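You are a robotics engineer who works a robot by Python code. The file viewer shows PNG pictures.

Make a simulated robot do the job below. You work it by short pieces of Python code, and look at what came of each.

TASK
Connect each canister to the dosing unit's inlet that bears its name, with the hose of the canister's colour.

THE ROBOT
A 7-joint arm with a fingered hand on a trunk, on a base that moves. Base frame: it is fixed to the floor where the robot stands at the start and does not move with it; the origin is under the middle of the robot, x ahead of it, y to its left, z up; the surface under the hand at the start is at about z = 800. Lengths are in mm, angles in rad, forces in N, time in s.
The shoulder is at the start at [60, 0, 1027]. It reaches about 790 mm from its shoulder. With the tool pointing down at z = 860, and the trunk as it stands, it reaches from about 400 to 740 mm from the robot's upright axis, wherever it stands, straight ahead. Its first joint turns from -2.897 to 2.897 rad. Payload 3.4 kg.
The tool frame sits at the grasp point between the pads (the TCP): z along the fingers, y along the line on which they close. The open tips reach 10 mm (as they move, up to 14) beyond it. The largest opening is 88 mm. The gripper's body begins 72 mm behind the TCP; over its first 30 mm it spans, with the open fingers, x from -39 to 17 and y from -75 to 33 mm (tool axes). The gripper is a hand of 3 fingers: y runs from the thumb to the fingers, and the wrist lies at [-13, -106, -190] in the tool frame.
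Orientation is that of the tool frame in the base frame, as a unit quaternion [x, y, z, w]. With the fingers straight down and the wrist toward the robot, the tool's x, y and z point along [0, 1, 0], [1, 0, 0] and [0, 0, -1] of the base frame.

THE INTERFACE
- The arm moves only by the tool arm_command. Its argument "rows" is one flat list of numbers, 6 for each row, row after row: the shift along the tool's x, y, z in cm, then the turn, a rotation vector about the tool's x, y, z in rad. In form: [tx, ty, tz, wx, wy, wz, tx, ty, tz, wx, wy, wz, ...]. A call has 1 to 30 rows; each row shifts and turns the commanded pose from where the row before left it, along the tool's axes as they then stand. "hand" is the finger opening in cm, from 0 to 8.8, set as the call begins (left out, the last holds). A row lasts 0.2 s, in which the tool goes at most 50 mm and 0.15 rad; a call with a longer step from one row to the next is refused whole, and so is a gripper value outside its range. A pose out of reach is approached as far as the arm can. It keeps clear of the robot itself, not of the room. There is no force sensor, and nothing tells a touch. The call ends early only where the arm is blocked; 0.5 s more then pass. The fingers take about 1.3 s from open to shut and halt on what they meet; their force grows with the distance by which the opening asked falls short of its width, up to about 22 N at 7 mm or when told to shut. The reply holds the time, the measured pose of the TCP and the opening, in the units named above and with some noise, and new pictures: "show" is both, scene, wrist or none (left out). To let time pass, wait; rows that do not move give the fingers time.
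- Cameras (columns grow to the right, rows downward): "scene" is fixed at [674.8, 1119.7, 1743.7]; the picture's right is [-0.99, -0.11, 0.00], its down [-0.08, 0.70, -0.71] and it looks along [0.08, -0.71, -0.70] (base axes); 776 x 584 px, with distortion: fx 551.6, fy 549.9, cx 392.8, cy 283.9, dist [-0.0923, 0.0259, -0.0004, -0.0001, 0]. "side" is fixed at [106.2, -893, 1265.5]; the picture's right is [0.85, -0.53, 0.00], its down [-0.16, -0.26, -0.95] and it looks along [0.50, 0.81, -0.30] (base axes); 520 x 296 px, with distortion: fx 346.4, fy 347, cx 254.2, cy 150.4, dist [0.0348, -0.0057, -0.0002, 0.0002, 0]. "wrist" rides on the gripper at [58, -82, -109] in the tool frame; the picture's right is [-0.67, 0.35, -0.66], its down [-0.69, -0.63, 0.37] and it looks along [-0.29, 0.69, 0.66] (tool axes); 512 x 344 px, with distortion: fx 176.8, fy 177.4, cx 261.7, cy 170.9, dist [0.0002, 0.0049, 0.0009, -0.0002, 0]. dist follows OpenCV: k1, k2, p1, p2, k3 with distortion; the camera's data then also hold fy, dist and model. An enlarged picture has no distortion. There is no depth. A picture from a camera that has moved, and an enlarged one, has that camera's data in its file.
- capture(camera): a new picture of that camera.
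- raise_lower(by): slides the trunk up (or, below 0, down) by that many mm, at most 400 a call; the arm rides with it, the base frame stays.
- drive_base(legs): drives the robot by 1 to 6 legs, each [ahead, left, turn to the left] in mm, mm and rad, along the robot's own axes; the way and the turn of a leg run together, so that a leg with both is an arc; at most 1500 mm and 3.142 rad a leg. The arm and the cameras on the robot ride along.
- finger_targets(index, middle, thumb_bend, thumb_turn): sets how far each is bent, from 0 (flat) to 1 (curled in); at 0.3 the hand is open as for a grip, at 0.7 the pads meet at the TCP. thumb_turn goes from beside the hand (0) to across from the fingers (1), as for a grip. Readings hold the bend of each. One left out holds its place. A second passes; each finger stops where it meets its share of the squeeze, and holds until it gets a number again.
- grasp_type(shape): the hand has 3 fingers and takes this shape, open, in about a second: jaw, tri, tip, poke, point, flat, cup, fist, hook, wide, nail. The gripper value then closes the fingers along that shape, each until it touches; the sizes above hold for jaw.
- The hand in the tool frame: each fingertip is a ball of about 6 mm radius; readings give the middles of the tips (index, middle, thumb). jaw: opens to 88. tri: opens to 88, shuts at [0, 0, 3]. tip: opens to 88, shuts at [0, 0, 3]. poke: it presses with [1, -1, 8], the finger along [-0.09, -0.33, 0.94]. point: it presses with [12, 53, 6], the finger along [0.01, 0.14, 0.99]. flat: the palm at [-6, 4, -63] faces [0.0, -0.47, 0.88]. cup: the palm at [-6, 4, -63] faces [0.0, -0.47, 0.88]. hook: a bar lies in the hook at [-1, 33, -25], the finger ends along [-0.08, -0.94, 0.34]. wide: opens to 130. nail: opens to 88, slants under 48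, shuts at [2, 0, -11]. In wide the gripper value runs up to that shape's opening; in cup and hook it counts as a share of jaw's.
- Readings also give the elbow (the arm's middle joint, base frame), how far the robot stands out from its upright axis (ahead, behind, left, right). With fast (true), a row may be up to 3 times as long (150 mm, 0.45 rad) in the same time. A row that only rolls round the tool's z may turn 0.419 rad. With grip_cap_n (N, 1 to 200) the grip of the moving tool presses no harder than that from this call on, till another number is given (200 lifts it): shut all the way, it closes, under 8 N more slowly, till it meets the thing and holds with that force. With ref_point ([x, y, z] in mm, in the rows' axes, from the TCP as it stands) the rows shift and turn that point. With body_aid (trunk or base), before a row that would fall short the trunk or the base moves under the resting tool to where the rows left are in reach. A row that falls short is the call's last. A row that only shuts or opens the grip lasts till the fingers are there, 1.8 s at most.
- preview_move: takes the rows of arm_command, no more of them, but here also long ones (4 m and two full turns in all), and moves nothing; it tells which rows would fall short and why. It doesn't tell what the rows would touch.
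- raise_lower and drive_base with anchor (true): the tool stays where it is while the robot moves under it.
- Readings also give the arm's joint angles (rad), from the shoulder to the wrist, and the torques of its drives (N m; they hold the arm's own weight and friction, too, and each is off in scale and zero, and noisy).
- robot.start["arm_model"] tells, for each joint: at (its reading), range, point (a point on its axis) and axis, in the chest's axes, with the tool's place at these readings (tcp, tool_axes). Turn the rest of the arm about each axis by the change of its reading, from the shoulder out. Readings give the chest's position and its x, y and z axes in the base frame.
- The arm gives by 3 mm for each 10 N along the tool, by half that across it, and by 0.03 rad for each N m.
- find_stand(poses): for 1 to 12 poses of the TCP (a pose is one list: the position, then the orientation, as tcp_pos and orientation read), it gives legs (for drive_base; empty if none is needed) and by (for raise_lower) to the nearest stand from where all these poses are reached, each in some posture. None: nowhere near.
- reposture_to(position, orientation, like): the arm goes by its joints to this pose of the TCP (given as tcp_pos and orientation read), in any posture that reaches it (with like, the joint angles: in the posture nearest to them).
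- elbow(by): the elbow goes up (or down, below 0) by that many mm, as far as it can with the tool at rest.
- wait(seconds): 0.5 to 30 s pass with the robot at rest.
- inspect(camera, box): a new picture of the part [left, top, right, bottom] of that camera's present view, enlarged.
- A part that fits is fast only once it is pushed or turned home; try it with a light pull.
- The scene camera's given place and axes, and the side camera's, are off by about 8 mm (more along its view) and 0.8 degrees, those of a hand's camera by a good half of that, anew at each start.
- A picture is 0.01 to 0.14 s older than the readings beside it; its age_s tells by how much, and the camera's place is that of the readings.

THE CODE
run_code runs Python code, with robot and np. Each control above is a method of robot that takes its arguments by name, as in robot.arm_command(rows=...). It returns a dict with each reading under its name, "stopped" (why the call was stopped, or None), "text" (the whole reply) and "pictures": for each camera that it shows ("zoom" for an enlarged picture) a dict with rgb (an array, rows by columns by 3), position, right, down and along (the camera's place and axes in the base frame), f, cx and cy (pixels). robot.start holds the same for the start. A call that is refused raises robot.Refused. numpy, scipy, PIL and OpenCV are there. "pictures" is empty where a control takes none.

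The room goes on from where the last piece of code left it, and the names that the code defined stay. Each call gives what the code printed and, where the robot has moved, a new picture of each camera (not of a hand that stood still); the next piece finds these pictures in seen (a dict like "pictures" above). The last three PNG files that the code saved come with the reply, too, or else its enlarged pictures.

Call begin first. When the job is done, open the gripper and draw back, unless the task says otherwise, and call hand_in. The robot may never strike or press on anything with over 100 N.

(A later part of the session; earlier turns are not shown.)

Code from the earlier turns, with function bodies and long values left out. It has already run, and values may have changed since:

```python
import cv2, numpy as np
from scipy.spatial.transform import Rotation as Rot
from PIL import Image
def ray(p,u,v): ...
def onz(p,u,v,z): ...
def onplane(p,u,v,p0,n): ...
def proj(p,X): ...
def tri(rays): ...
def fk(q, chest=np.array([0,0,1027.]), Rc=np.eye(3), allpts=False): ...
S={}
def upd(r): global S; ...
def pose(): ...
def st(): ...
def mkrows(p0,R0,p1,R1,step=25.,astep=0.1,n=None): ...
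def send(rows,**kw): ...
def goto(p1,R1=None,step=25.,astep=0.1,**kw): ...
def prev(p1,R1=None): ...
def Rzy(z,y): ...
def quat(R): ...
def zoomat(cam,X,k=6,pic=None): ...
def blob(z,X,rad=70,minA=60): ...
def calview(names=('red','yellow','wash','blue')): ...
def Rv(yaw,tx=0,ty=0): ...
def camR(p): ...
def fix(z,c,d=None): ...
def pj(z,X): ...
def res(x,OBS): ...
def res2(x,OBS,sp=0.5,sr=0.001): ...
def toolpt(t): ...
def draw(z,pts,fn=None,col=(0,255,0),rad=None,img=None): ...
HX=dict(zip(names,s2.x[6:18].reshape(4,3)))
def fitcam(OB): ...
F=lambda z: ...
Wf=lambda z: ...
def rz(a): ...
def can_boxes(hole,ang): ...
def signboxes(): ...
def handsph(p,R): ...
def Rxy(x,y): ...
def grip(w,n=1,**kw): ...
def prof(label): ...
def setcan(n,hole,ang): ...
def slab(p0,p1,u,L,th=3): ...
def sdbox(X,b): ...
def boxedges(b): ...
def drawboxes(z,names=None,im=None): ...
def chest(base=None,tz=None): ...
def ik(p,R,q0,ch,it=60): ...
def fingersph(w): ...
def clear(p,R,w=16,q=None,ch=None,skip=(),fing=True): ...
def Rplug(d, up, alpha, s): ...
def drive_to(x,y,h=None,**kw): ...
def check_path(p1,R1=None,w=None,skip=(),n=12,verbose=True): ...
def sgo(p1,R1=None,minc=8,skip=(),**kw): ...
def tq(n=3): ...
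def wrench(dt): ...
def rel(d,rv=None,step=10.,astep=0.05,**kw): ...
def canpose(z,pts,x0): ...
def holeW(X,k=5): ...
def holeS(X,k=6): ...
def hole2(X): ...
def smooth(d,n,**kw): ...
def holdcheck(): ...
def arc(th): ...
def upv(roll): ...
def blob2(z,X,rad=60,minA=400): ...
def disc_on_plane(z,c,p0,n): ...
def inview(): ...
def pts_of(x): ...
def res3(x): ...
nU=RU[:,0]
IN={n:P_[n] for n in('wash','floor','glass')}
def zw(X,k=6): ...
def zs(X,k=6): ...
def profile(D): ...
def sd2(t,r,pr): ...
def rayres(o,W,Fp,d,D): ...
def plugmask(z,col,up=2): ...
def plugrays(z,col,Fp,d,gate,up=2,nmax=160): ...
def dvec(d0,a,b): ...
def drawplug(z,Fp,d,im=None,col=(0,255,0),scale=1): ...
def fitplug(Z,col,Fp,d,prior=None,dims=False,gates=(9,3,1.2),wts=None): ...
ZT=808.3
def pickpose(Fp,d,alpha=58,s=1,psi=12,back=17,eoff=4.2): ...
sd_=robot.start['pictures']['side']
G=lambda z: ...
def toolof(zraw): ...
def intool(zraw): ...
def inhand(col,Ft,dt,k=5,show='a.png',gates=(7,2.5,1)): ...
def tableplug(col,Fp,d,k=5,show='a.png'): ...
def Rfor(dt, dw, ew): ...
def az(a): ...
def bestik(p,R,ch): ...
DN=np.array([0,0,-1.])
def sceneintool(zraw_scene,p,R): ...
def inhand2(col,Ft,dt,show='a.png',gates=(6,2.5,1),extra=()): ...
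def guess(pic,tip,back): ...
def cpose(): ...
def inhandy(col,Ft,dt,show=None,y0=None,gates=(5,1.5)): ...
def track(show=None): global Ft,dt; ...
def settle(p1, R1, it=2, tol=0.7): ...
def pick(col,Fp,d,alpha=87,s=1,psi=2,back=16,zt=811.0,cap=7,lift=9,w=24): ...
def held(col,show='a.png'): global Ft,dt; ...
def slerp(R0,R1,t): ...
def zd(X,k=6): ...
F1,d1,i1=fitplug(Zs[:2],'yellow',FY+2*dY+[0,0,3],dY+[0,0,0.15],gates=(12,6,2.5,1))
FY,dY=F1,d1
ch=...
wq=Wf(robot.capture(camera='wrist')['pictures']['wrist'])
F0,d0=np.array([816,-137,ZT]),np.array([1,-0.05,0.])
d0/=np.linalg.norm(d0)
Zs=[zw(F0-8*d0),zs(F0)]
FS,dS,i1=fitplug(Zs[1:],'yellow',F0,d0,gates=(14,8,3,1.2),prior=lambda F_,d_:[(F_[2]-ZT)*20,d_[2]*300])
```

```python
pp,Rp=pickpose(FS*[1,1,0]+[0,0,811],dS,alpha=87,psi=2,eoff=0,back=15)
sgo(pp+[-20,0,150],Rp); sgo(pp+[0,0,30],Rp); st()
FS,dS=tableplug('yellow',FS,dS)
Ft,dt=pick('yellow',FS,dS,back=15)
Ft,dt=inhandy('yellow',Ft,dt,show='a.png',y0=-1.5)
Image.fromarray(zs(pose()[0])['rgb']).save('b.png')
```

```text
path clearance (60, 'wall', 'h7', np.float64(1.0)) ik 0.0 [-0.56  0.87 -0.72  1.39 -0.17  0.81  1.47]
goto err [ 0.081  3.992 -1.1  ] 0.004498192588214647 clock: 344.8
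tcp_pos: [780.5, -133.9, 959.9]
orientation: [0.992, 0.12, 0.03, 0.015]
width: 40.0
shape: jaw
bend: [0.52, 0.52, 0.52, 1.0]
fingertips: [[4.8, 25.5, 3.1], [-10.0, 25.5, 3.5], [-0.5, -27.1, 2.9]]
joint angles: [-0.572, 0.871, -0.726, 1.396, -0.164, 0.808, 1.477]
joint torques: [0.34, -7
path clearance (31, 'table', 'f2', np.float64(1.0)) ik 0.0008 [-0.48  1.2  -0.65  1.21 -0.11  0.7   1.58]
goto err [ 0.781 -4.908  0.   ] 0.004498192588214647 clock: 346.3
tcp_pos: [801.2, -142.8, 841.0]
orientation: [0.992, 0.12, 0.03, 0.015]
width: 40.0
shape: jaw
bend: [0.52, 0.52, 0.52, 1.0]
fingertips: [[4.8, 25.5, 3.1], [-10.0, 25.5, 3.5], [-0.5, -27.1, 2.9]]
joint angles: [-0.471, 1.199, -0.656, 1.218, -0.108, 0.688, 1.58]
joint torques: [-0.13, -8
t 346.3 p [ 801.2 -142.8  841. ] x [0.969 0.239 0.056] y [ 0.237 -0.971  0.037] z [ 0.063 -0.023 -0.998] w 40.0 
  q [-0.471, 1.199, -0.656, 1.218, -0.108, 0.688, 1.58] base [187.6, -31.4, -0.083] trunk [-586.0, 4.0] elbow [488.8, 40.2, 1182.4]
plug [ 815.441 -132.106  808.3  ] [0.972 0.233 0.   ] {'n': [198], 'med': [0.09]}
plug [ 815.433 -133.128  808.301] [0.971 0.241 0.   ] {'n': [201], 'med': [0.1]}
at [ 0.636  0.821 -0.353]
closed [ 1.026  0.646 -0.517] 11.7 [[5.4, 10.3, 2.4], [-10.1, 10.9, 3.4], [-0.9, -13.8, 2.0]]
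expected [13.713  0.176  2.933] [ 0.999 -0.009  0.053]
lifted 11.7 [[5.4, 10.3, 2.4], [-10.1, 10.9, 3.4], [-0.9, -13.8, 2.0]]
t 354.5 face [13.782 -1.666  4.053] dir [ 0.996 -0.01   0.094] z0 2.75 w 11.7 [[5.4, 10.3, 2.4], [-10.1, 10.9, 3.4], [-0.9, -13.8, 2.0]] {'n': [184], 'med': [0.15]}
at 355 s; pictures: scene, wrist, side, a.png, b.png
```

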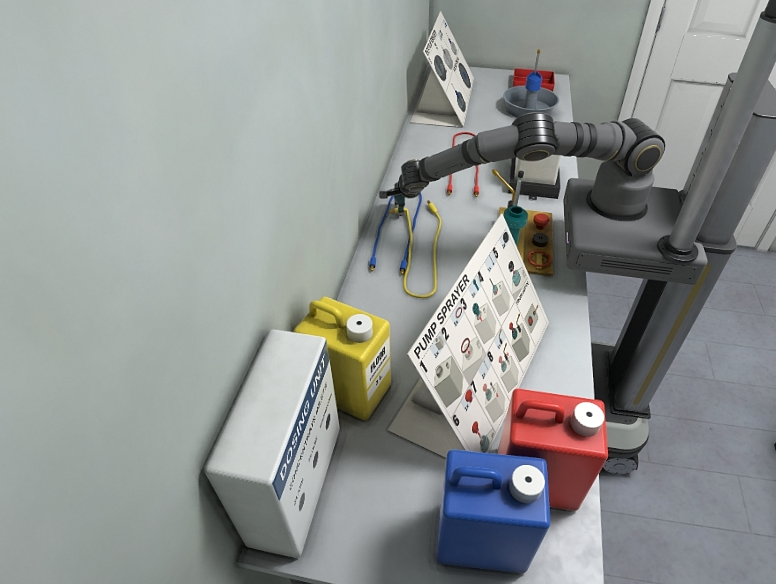

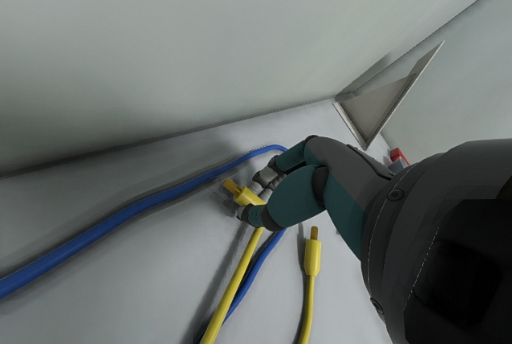

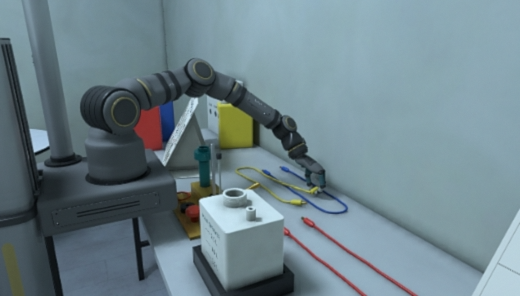

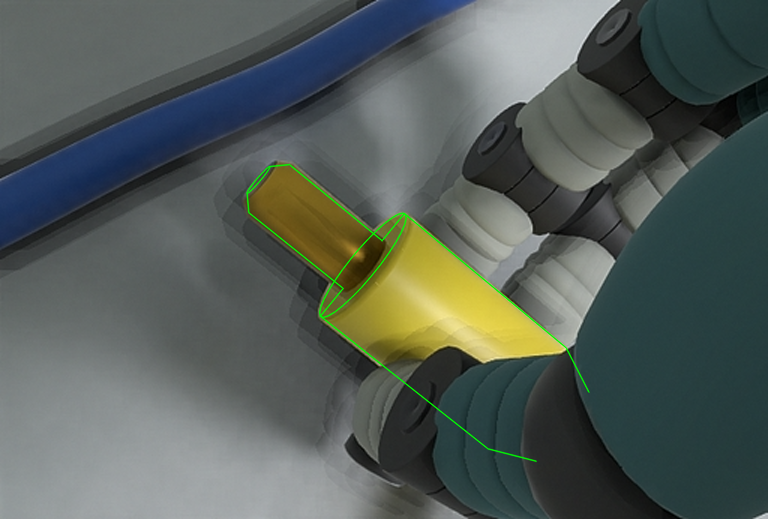

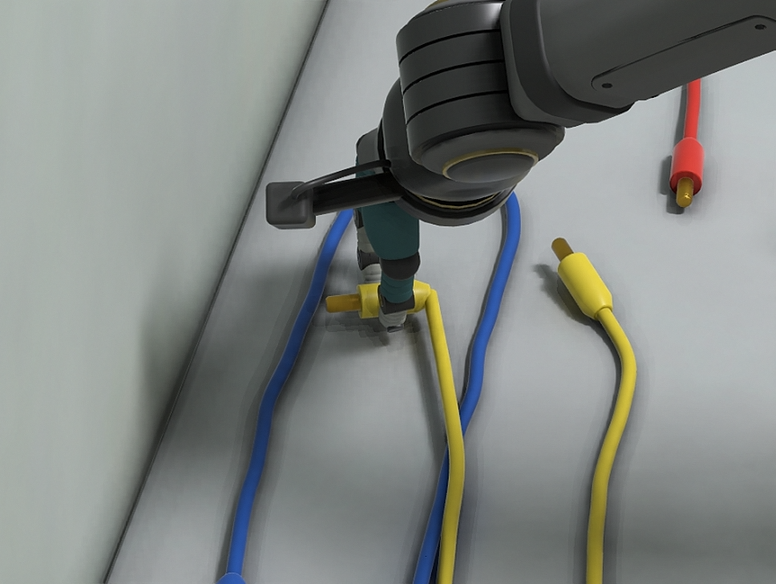

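```python
sgo([785,-110,900],step=12); held('yellow',None)
sgo([765,-20,1020],Rv(-35),step=14,astep=0.08); held('yellow',None); upd(robot.elbow(by=40))
sgo([760,90,1110],Rv(15),step=14,astep=0.08); held('yellow'); st()
```

```text
path clearance (16, 'table', 'f2', np.float64(0.08)) ik 0.0005 [-0.6   1.02 -0.7   1.36 -0.13  0.76  1.58]
t 356.6 face [13.71  -1.643  4.017] dir [ 0.995 -0.008  0.099] z0 2.65 w 11.7 [[5.4, 10.3, 2.4], [-10.1, 10.9, 3.4], [-0.9, -13.8, 2.0]] {'n': [183], 'med': [0.12]}
path clearance (66, 'wall', 'h7', np.float64(0.08)) ik 0.001 [-0.7   0.49 -0.58  1.66 -0.31  0.6   0.98]
t 359.4 face [13.75  -1.627  4.563] dir [ 0.992 -0.007  0.125] z0 2.83 w 10.2 [[5.3, 10.3, 4.0], [-8.5, 10.7, 3.6], [-0.9, -13.8, 2.0]] {'n': [185], 'med': [0.11]}
path clearance (92, 'wall', 'h0', np.float64(0.08)) ik 0.0 [-0.11  0.31  0.23  1.54 -0.07  0.65 -0.01]
t 363.3 face [13.868 -1.714  4.428] dir [ 0.994 -0.012  0.112] z0 2.86 w 11.8 [[5.8, 10.2, 3.3], [-8.5, 10.7, 3.6], [-0.9, -13.8, 2.0]] {'n': [185], 'med': [0.17]}
t 363.3 p [ 759.4   91.3 1109.5] x [-0.263  0.965 -0.007] y [0.965 0.263 0.   ] z [ 0.002 -0.007 -1.   ] w 11.8 
  q [-0.115, 0.318, 0.222, 1.534, -0.072, 0.654, -0.007] base [187.6, -31.4, -0.083] trunk [-586.0, 4.0] elbow [362.1, -24.6, 1352.1]
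at 363 s; pictures: scene, wrist, side, a.png
```

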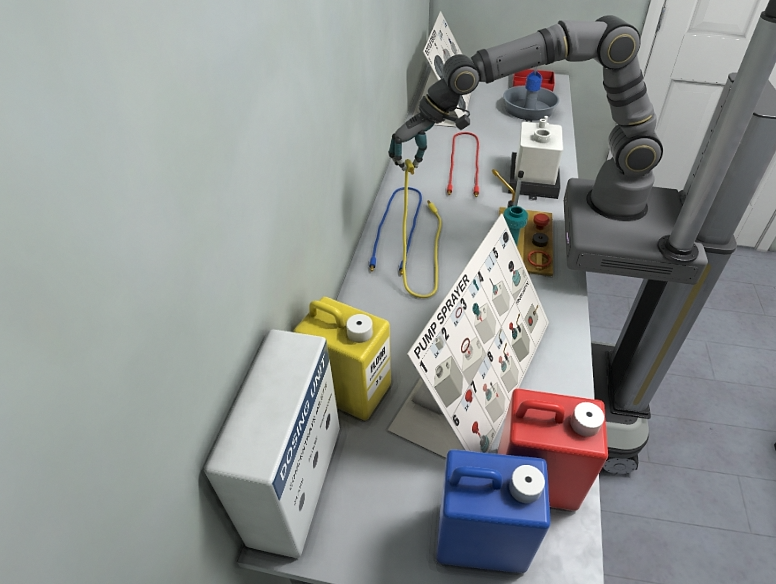

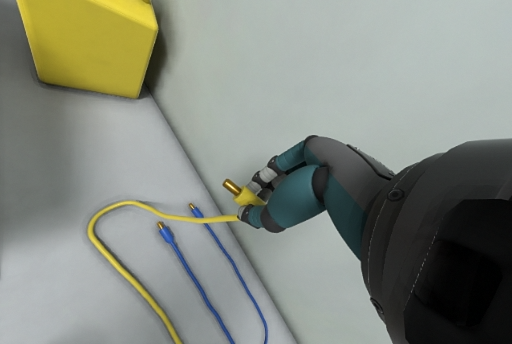

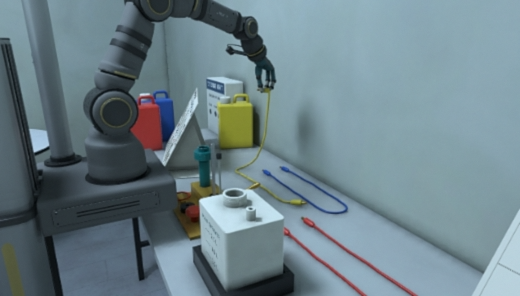

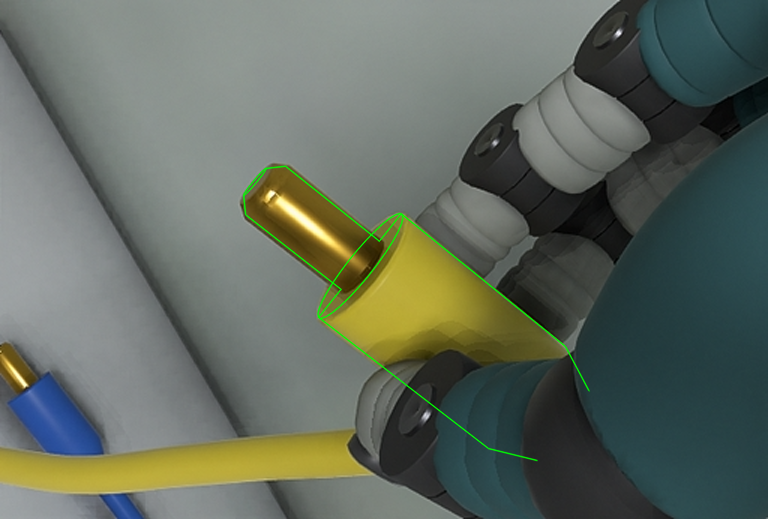

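```python
drive_to(195,160); held('yellow',None)
drive_to(205,300,anchor=True); held('yellow',None); st()
Ft,dt,zt0,zs0=inhand2('yellow',Ft,dt,show='a.png')
Rcap=Rfor(dt,DN,az(-148))
p,R=pose()
for t in (0.33,0.66,1.0):
    sgo(p+t*(np.array([800,350,1115])-p),slerp(R,Rcap,t),step=14,astep=0.08); held('yellow',None)
Ft,dt,zt1,zs1=inhand2('yellow',Ft,dt,show='b.png'); st()
```

```text
base [198.8, 158.0, -0.086] tcp [768.3, 279.5, 1110.2]
t 364.9 face [14.088 -1.731  4.415] dir [ 0.993 -0.013  0.113] z0 2.81 w 11.8 [[5.8, 10.2, 3.3], [-8.5, 10.7, 3.6], [-0.9, -13.8, 2.0]] {'n': [189], 'med': [0.19]}
base [200.9, 302.4, -0.088] tcp [768.1, 280.6, 1108.7]
t 368.4 face [14.421 -1.673  3.845] dir [ 0.997 -0.009  0.082] z0 2.65 w 11.8 [[5.7, 10.3, 3.5], [-8.5, 10.7, 3.6], [-0.9, -13.8, 2.0]] {'n': [186], 'med': [0.16]}
t 368.4 p [ 768.1  280.6 1108.7] x [-0.265  0.964 -0.006] y [ 0.964  0.265 -0.001] z [ 0.001 -0.006 -1.   ] w 11.8 
  q [0.257, 0.274, 0.246, 1.593, 0.253, 0.693, -0.539] base [200.9, 302.4, -0.088] trunk [-586.0, 4.0] elbow [361.5, 272.7, 1356.7]
in hand face [14.302 -1.843  3.537] dir [ 0.998 -0.042  0.037] tip [30.177 -2.514  4.127] alpha 87.9 z at x=0: 3.0 {'n': [185, 95], 'med': [0.15, 0.41]}
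path clearance (68, 'sign', 'h7', np.float64(1.0)) ik 0.0001 [ 0.73  0.19  0.68  1.94  1.39  0.43 -2.24]
t 371.0 face [14.508 -1.342  3.998] dir [ 0.998 -0.006  0.064] z0 3.07 w 11.8 [[5.7, 10.3, 3.5], [-8.5, 10.7, 3.6], [0.9, -14.5, 1.6]] {'n': [199], 'med': [0.12]}
path clearance (32, 'sign', 'h7', np.float64(0.75)) ik 0.1586 [-0.85  0.8  -1.3   1.95  2.27  1.58 -2.98]
t 374.7 face [14.145 -1.354  6.268] dir [ 0.993 -0.006  0.122] z0 4.53 w 10.2 [[5.0, 8.9, 4.2], [-8.9, 9.6, 3.2], [0.6, -13.9, 2.3]] {'n': [203], 'med': [0.19]}
path clearance (35, 'sign', 'fore0.5', np.float64(1.0)) ik 0.0 [ 1.09  1.6   1.65  1.57 -0.11  0.81 -2.97]
t 377.6 face [14.042 -1.378  5.744] dir [ 0.995 -0.008  0.099] z0 4.35 w 10.1 [[5.0, 8.9, 4.2], [-8.9, 9.6, 3.2], [0.6, -13.9, 2.3]] {'n': [191], 'med': [0.21]}
in hand face [14.068 -2.508  4.193] dir [ 0.997 -0.078 -0.002] tip [29.92  -3.745  4.162] alpha 90.1 z at x=0: 4.2 {'n': [184, 81], 'med': [0.15, 0.29]}
t 377.6 p [ 799.4  349.5 1112.6] x [-0.048  0.017 -0.999] y [-0.526  0.85   0.04 ] z [ 0.849  0.527 -0.031] w 10.1 
  q [1.073, 1.684, 1.738, 1.573, -0.274, 0.82, -2.859] base [200.9, 302.2, -0.088] trunk [-586.0, 4.0] elbow [398.8, 73.5, 1078.7]
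at 378 s; pictures: scene, wrist, side, a.png, b.png
```

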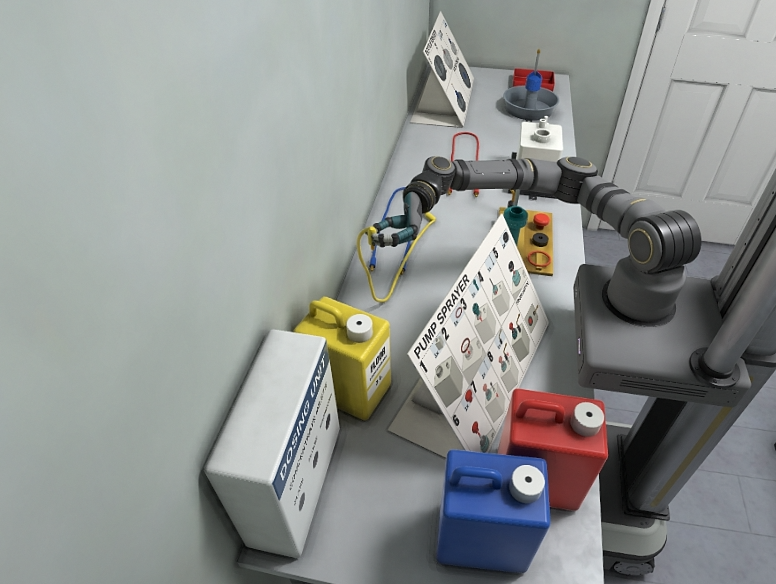

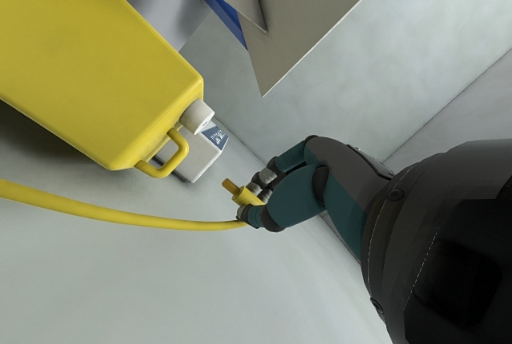

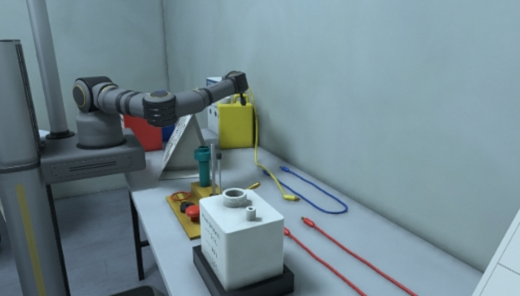

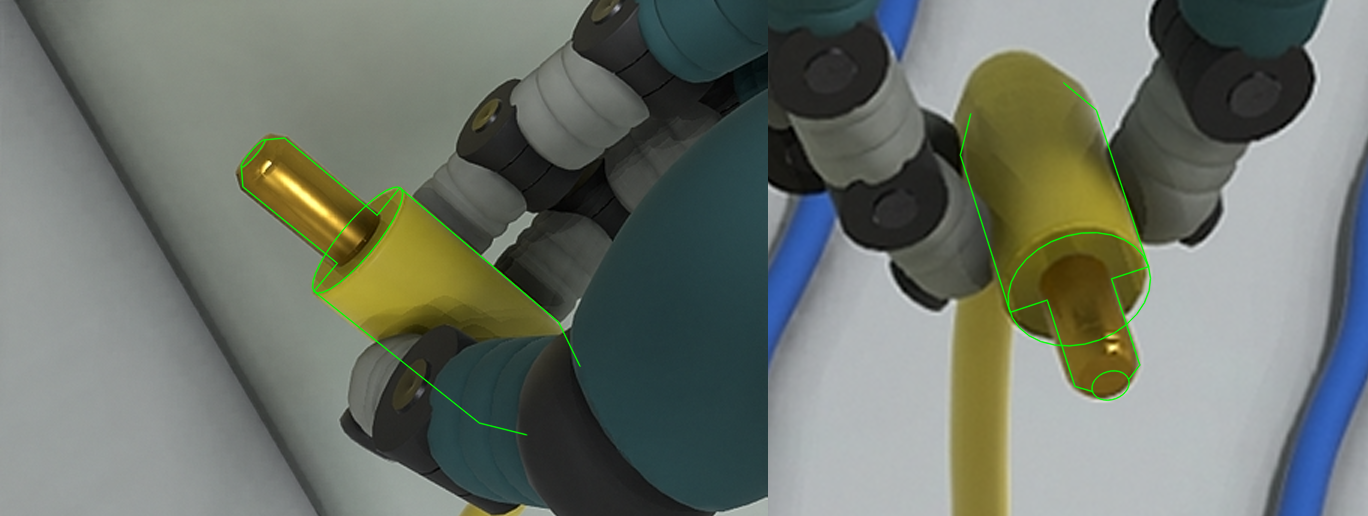

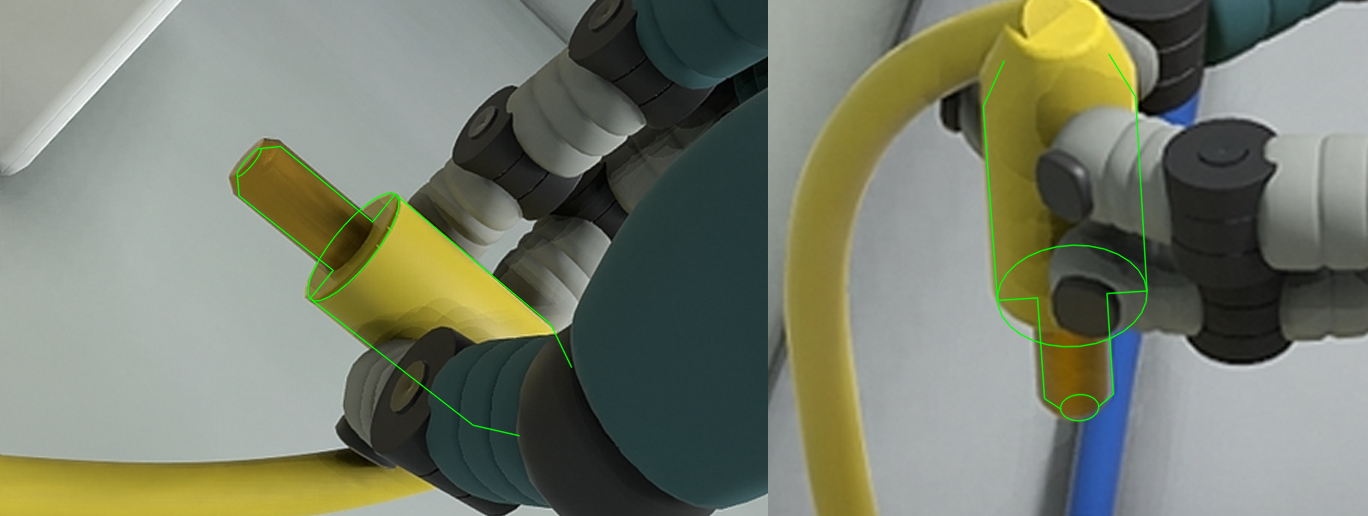

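```python
pA,RA=pose(); Rstart=Rv(15); pstart=np.array([775,290,1120.])
print(clear(pA,RA,w=10,q=S['joint angles']))
for t in (0.3,0.6,1.0):
    sgo(pA+t*(pstart-pA)+[0,0,12],slerp(RA,Rstart,t),step=14,astep=0.08); upd(robot.elbow(by=150)); st(); held('yellow',None)
```

```text
[(24, 'sign', 'fore0.5'), (75, 'pump', 'fore0.1'), (75, 'signback', 'fore0.3')]
path clearance (27, 'sign', 'fore0.5', np.float64(0.08)) ik 0.0 [ 1.28  1.3   1.64  1.91 -0.08  0.26 -2.25]
t 381.3 p [ 791.1  331.2 1129.6] x [-0.445  0.295 -0.846] y [-0.034  0.938  0.345] z [ 0.895  0.183 -0.407] w 10.1 
  q [1.272, 1.004, 1.475, 1.904, 0.862, 0.37, -2.997] base [200.9, 302.3, -0.088] trunk [-578.0, 12.0] elbow [344.2, 88.6, 1245.2]
t 381.3 face [14.178 -1.557  5.785] dir [ 0.994 -0.008  0.11 ] z0 4.21 w 10.1 [[5.0, 8.9, 4.2], [-8.9, 9.6, 3.2], [0.6, -13.9, 2.3]] {'n': [202], 'med': [0.18]}
path clearance (44, 'sign', 'h7', np.float64(0.33)) ik 0.0009 [ 1.25  0.42  1.35  1.93  1.13  0.27 -2.27]
t 384.5 p [ 786.8  314.  1129.2] x [-0.575  0.65  -0.497] y [0.525 0.759 0.385] z [ 0.628 -0.04  -0.777] w 10.1 
  q [1.127, 0.307, 1.166, 1.922, 1.319, 0.368, -2.374] base [200.9, 302.3, -0.088] trunk [-578.0, 12.0] elbow [323.1, 218.6, 1350.0]
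t 384.5 face [14.273 -1.512  6.114] dir [ 0.995 -0.005  0.1  ] z0 4.68 w 10.1 [[5.0, 8.9, 4.2], [-8.9, 9.6, 3.2], [0.6, -13.9, 2.3]] {'n': [199], 'med': [0.15]}
path clearance (78, 'sign', 'h7', np.float64(0.08)) ik 0.0002 [ 0.4   0.3   0.45  1.49  0.11  0.78 -0.4 ]
t 387.9 p [ 773.4  290.7 1131.3] x [-0.262  0.965 -0.004] y [ 0.965  0.262 -0.002] z [-0.001 -0.004 -1.   ] w 10.1 
  q [0.398, 0.293, 0.457, 1.494, 0.108, 0.771, -0.401] base [200.9, 302.3, -0.088] trunk [-578.0, 12.0] elbow [362.4, 261.3, 1345.7]
t 387.9 face [14.465 -1.557  6.06 ] dir [ 0.995 -0.008  0.099] z0 4.61 w 10.1 [[5.0, 8.9, 4.2], [-8.9, 9.6, 3.2], [0.6, -13.9, 2.3]] {'n': [202], 'med': [0.2]}
at 388 s; pictures: scene, wrist, side, 781_zoom.png, 786_zoom.png, 791_zoom.png
```

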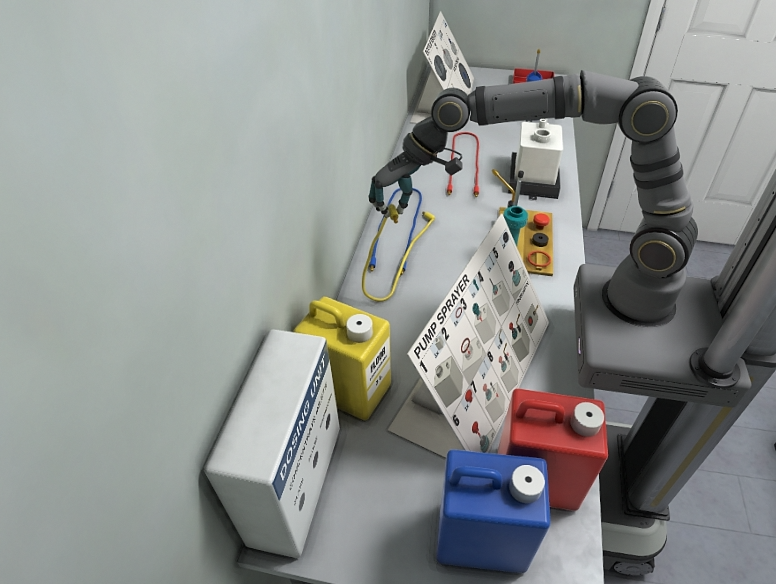

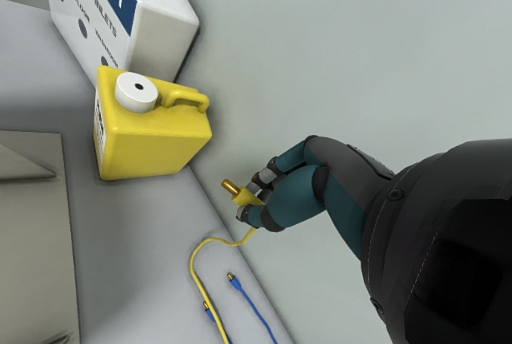

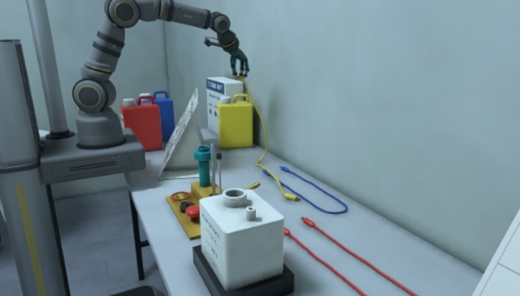

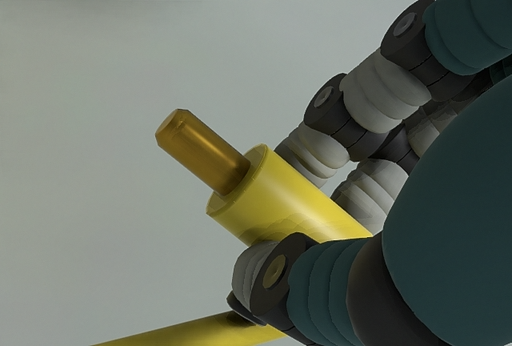

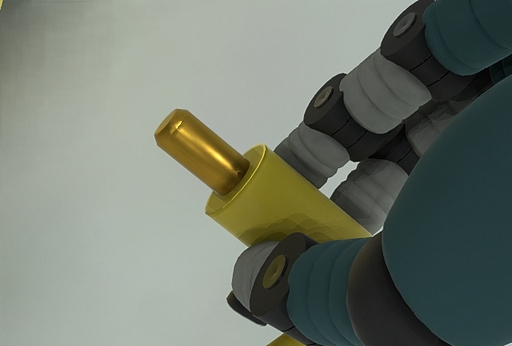

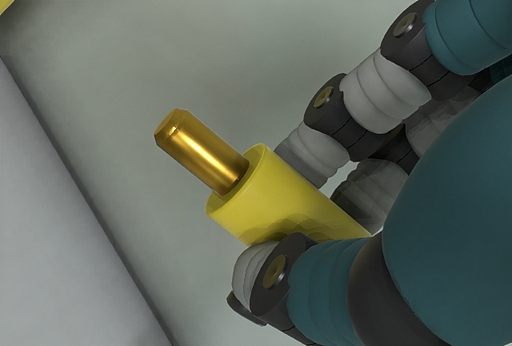

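```python
def ik_fixwrist(p,qw,q0,ch):
    q=np.array(q0,float); q[4:]=qw
    for k in range(60):
        pp,RR,P,A=fk(q,*ch,allpts=True); e=p-pp
        if np.linalg.norm(e)<0.3: break
        idx=[0,1,3]; J=np.cross(A,pp-P).T[:,idx]; dq=J.T@np.linalg.solve(J@J.T+100*np.eye(3),e); q[idx]+=dq*min(1,0.3/np.abs(dq).max())
    return q,fk(q,*ch)[1]
def simpath(W,q=None,ch=None,w=10,skip=(),start=None):
    p0,R0=pose() if start is None else start; q=np.array(S['joint angles'] if q is None else q,float); ch=ch or chest()
    for p1,R1 in W:
        worst=(1e9,);em=0
        for t in np.linspace(0,1,16)[1:]:
            p=p0+(np.array(p1)-p0)*t;R=slerp(R0,R1,t); q,e=ik(p,R,q,ch); em=max(em,e); c=clear(p,R,w=w,q=q,ch=ch,skip=skip)[0]
            if c[0]<worst[0]: worst=c
        print(np.round(p1),np.round(q,2),'elbow',np.round(fk(q,*ch,allpts=True)[2][3]),worst,round(em,3)); p0,R0=np.array(p1,float),R1
    return q
Ft,dt=np.array([14.2,-2,5.]),np.array([0.998,-0.04,0.05]);dt/=np.linalg.norm(dt)
Rcap=Rfor(dt,DN,az(-148))
q=np.array(S['joint angles']); ch=chest(); W=[]
for p_,qw in [([795,300,1150],[0.1,0.15,-0.45]),([805,310,1155],[0.0,-0.45,-0.5]),([810,340,1145],[-0.6,-0.8,-0.65])]:
    q,R_=ik_fixwrist(np.array(p_,float),qw,q,ch); W.append((np.array(p_,float),R_)); print(R_.T)
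W+=[(np.array([805,400,1125.]),Rcap),(HX['yellow']-Rcap@Ft+[0,0,45],Rcap),(HX['yellow']-Rcap@Ft,Rcap)]
simpath(W,skip=('yellow_cap',))
```

```text
[[-0.18   0.95  -0.254]
 [ 0.889  0.268  0.372]
 [ 0.421 -0.158 -0.893]]
[[-0.097  0.893 -0.44 ]
 [ 0.682  0.381  0.624]
 [ 0.724 -0.24  -0.646]]
[[-0.194  0.512 -0.837]
 [ 0.309  0.841  0.444]
 [ 0.931 -0.173 -0.321]]
[ 795.  300. 1150.] [ 0.39  0.1   0.48  1.85  0.1   0.15 -0.45] elbow [ 320.  286. 1362.] (101, 'wall', 'f7') 0.001
[ 805.  310. 1155.] [ 0.57  0.1   0.7   2.08  0.03 -0.45 -0.55] elbow [ 320.  282. 1362.] (61, 'sign', 'h7') 0.001
[ 810.  340. 1145.] [ 0.61  0.26  0.68  2.1  -0.6  -0.77 -0.71] elbow [ 349.  255. 1350.] (23, 'sign', 'h9') 0.001
[ 805.  400. 1125.] [ 0.53  0.67  0.55  1.61 -1.73 -1.21 -0.57] elbow [ 426.  205. 1291.] (22, 'sign', 'h9') 0.0
[ 808.  485. 1086.] [ 0.39  0.76  0.61  1.65 -1.62 -1.03 -0.74] elbow [ 451.  223. 1274.] (45, 'sign', 'h0') 0.0
[ 808.  485. 1041.] [ 0.37  0.88  0.58  1.63 -1.62 -1.03 -0.84] elbow [ 469.  218. 1250.] (20, 'sign', 'fore0.8') 0.0
at 388 s; pictures: none, as the robot has not moved
```

```python
for i,(p_,R_) in enumerate(W[:4]):
    sgo(p_+[0,0,[0,10,25,15][i]],R_,step=14,astep=0.07,minc=15); print(S['joint angles'],S['elbow'],clear(*pose(),w=10,q=S['joint angles'])[0]); held('yellow',None)
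    if i==1 and S['joint angles'][5]>0: break
upd(robot.elbow(by=60)); st()
```

```text
path clearance (101, 'wall', 'f7', np.float64(1.0)) ik 0.0009 [ 0.39  0.1   0.47  1.85  0.09  0.15 -0.44]
[0.363, 0.101, 0.456, 1.841, 0.068, 0.154, -0.414] [324.9, 282.6, 1362.7] (102, 'wall', 'f7')
t 389.9 face [14.162 -1.547  6.04 ] dir [ 0.996 -0.007  0.091] z0 4.74 w 10.1 [[5.0, 8.9, 4.2], [-8.9, 9.6, 3.2], [0.6, -13.9, 2.3]] {'n': [187], 'med': [0.14]}
path clearance (71, 'sign', 'h7', np.float64(1.0)) ik 0.001 [ 0.57  0.08  0.7   2.07  0.02 -0.42 -0.53]
[0.497, 0.082, 0.62, 2.061, 0.021, -0.415, -0.524] [316.0, 285.6, 1362.8] (71, 'sign', 'h7')
t 391.7 face [14.184 -1.558  5.867] dir [ 0.996 -0.007  0.091] z0 4.57 w 10.0 [[5.0, 8.9, 4.2], [-8.9, 9.6, 3.2], [0.6, -13.9, 2.3]] {'n': [186], 'med': [0.16]}
path clearance (43, 'sign', 'h7', np.float64(0.83)) ik 0.0009 [ 0.55  0.18  0.61  2.08 -0.64 -0.73 -0.59]
[0.541, 0.182, 0.599, 2.08, -0.646, -0.735, -0.586] [335.7, 267.4, 1355.3] (43, 'sign', 'h7')
t 394.3 face [14.239 -1.577  5.745] dir [ 0.996 -0.008  0.088] z0 4.48 w 10.0 [[5.0, 8.9, 4.2], [-8.9, 9.6, 3.2], [0.6, -13.9, 2.3]] {'n': [185], 'med': [0.18]}
path clearance (42, 'sign', 'h7', np.float64(0.08)) ik 0.0 [ 0.49  0.63  0.49  1.6  -1.7  -1.24 -0.54]
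[0.473, 0.625, 0.471, 1.593, -1.7, -1.244, -0.532] [421.3, 215.6, 1298.1] (100, 'sign', 'fore0.8')
t 397.8 face [14.203 -1.565  5.345] dir [ 0.997 -0.007  0.072] z0 4.32 w 10.0 [[5.0, 8.9, 4.2], [-8.9, 9.6, 3.2], [0.6, -13.9, 2.3]] {'n': [191], 'med': [0.2]}
t 398.8 p [ 805.3  400.1 1139. ] x [-0.069  0.004 -0.998] y [-0.529  0.848  0.04 ] z [ 0.846  0.531 -0.056] w 10.0 
  q [0.312, 0.59, 0.257, 1.592, -1.602, -1.328, -0.538] base [200.9, 302.3, -0.088] trunk [-579.0, 11.0] elbow [424.5, 234.5, 1304.1]
at 399 s; pictures: scene, wrist, side, 800_zoom.png, 804_zoom.png, 808_zoom.png
```

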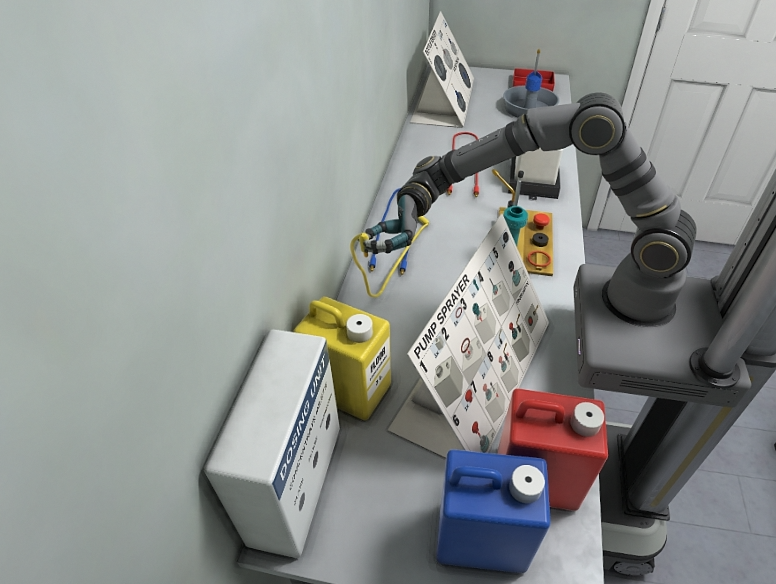

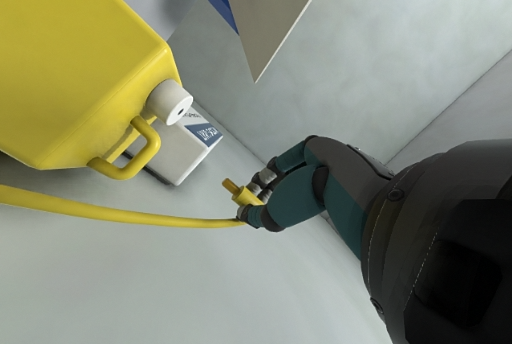

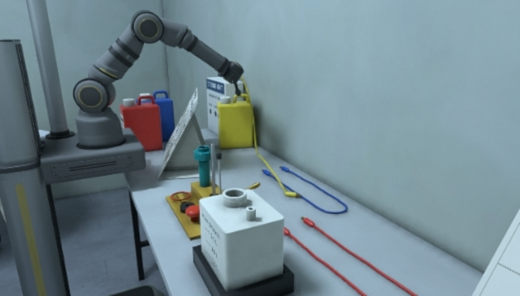

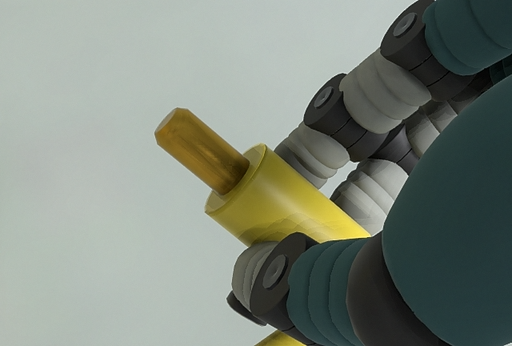

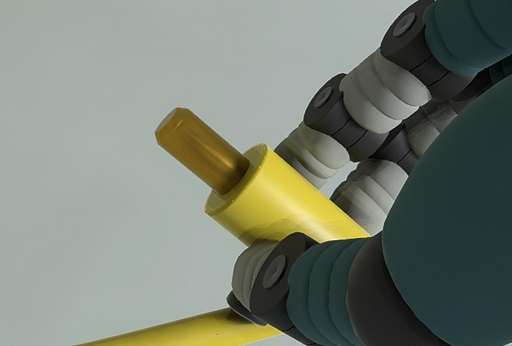

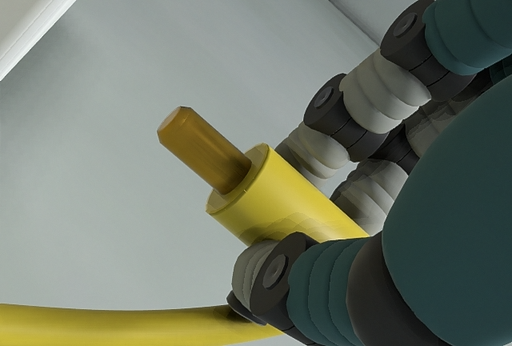

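```python
def worldplug(col,show='a.png',target=None,gates=(4,2,1)):
    global Ft,dt
    pic=robot.capture(camera='wrist')['pictures']['wrist']; p,R=toolof(pic); Fw,dw=p+R@Ft,R@dt
    Z=[Wf(zoomat('wrist',Fw+4*dw,k=4.5,pic=Wf(pic))),zs(Fw+6*dw)]
    F1,d1,i1=fitplug(Z,col,Fw,dw,gates=gates)
    Ft,dt=R.T@(F1-p),R.T@d1
    print('plug face',F1,'dir',d1,'tip',F1+15.9*d1,'| tool',Ft,dt,i1)
    if show:
        a=drawplug(Z[0],F1,d1,scale=1.5); b=drawplug(Z[1],F1,d1,scale=3)
        if target is not None:
            for im,z,s_ in((a,Z[0],1.5),(b,Z[1],3)):
                u,v=(proj(z,target)[0]+.5)*s_-.5; cv2.drawMarker(im,(int(round(u)),int(round(v))),(255,0,255),cv2.MARKER_CROSS,14,1)
        u,v=np.int32(proj(Z[1],F1+5*d1)[0]*3); u=np.clip(u,350,b.shape[1]-350); v=np.clip(v,258,b.shape[0]-258)
        Image.fromarray(np.hstack([a[:516],b[v-258:v+258,u-350:u+350]])).save(show)
    return F1,d1,p,R
Ft,dt=np.array([14.2,-2,5.]),np.array([0.998,-0.04,0.05]);dt/=np.linalg.norm(dt)
worldplug('yellow',show='b.png')
Rcap=Rfor(dt,DN,az(-148)); HY=HX['yellow']
sgo(HY-Rcap@Ft+[0,-10,75],Rcap,step=10); sgo(HY-Rcap@Ft+[0,0,30],Rcap,step=8,skip=('yellow_cap',)); st()
print(clear(*pose(),w=10,q=S['joint angles'],skip=('yellow_cap',)))
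F1,d1,p,R=worldplug('yellow',target=HY); print('tip-hole',F1+15.9*d1-HY)
```

```text
plug face [ 809.351  399.131 1124.188] dir [-0.04  -0.046 -0.998] tip [ 808.716  398.398 1108.318] | tool [14.237 -1.891  4.883] [ 0.998 -0.058 -0.003] {'n': [165, 91], 'med': [0.18, 0.14]}
path clearance (63, 'sign', 'fore0.9', np.float64(1.0)) ik 0.0004 [ 0.21  0.65  0.34  1.65 -1.46 -1.21 -0.72]
path clearance (32, 'sign', 'fore0.8', np.float64(1.0)) ik 0.0001 [ 0.18  0.77  0.33  1.65 -1.44 -1.21 -0.85]
t 402.7 p [ 808.7  485.1 1070.8] x [-0.031  0.05  -0.998] y [-0.529  0.846  0.059] z [0.848 0.53  0.001] w 10.0 
  q [0.178, 0.777, 0.328, 1.641, -1.438, -1.206, -0.843] base [200.9, 302.2, -0.088] trunk [-585.0, 5.0] elbow [465.1, 255.5, 1277.7]
[(31, 'sign', 'fore0.8'), (35, 'yellow_handle', 'f2'), (54, 'yellow', 'h6')]
plug face [ 811.932  486.01  1055.402] dir [-0.016 -0.031 -0.999] tip [ 811.674  485.516 1039.512] | tool [14.1   -2.071  4.676] [ 0.997 -0.076 -0.033] {'n': [163, 67], 'med': [0.18, 0.28]}
tip-hole [-0.576 -0.059 13.363]
at 403 s; pictures: scene, wrist, side, b.png, a.png
```

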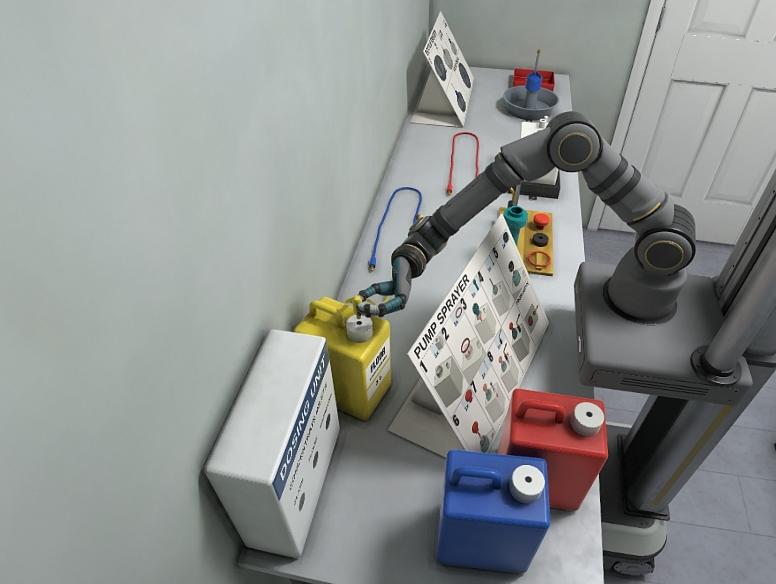

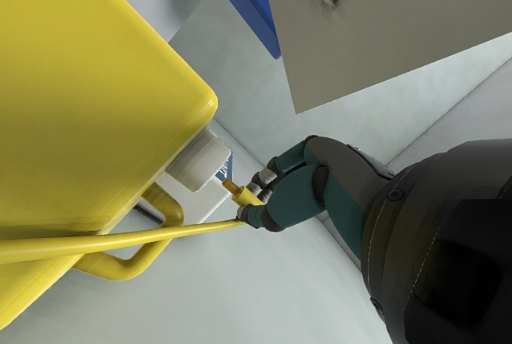

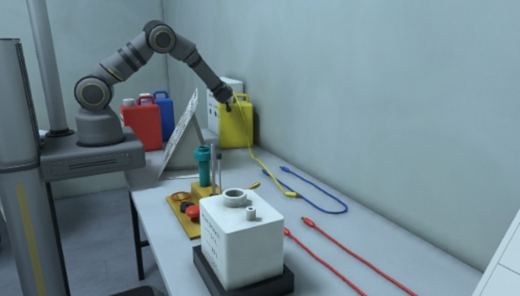

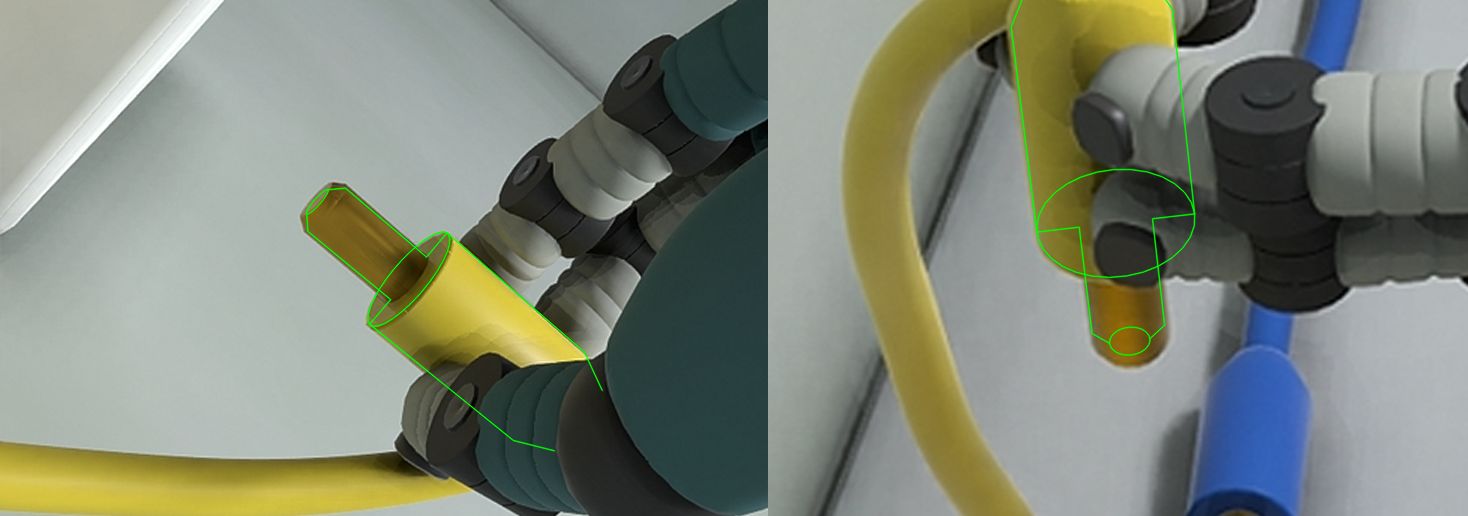

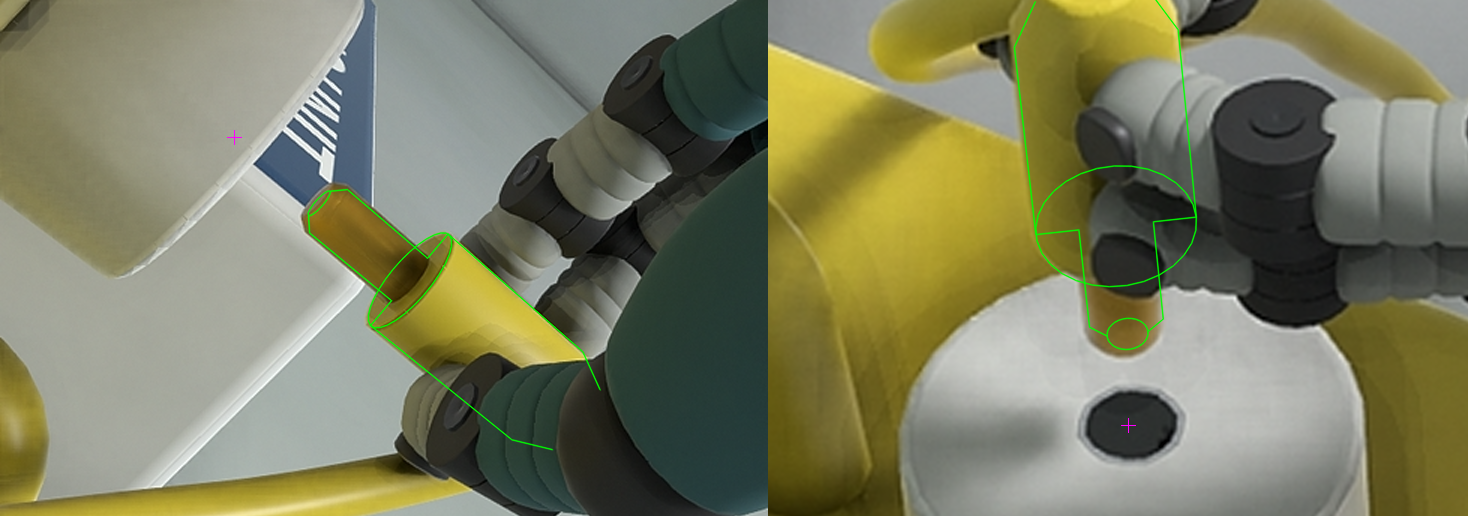

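```python
def align(F1,d1,p,H,axis,gap,gain=1.0):
    # move so that the pin points along axis with its tip 'gap' before hole H
    rv=np.cross(d1,axis)*gain; tip=F1+15.9*d1; Rr=Rot.from_rotvec(rv).as_matrix()
    pn=(H-axis*gap)-Rr@(tip-p); rel(pn-p,rv=rv,step=3,astep=0.02)
def quick(col,H,axis,show=None):
    pic=robot.capture(camera='wrist')['pictures']['wrist']; p,R=toolof(pic)
    zt=intool(zoomat('wrist',p+R@(Ft+4*dt),k=4.5,pic=Wf(pic)))
    if show: Image.fromarray(drawplug(zt,Ft,dt,scale=1.5)).save(show)
    print('nominal depth %.1f'%((p+R@(Ft+15.9*dt)-H)@axis),'w',S['width'],S['fingertips'],'tq',S['joint torques'])
    return drawplug(zt,Ft,dt)
align(F1,d1,p,HY+[0.2,0,0],DN,4,gain=0.7)
F1,d1,p,R=worldplug('yellow',target=HY); print('tip-hole',F1+15.9*d1-HY)
```

```text
plug face [ 811.976  485.076 1046.112] dir [ 0.007  0.013 -1.   ] tip [ 812.09   485.282 1030.214] | tool [14.383 -2.489  4.14 ] [ 0.998 -0.059 -0.012] {'n': [143, 55], 'med': [0.14, 0.23]}
tip-hole [-0.16  -0.292  4.066]
at 404 s; pictures: scene, wrist, side, a.png
```

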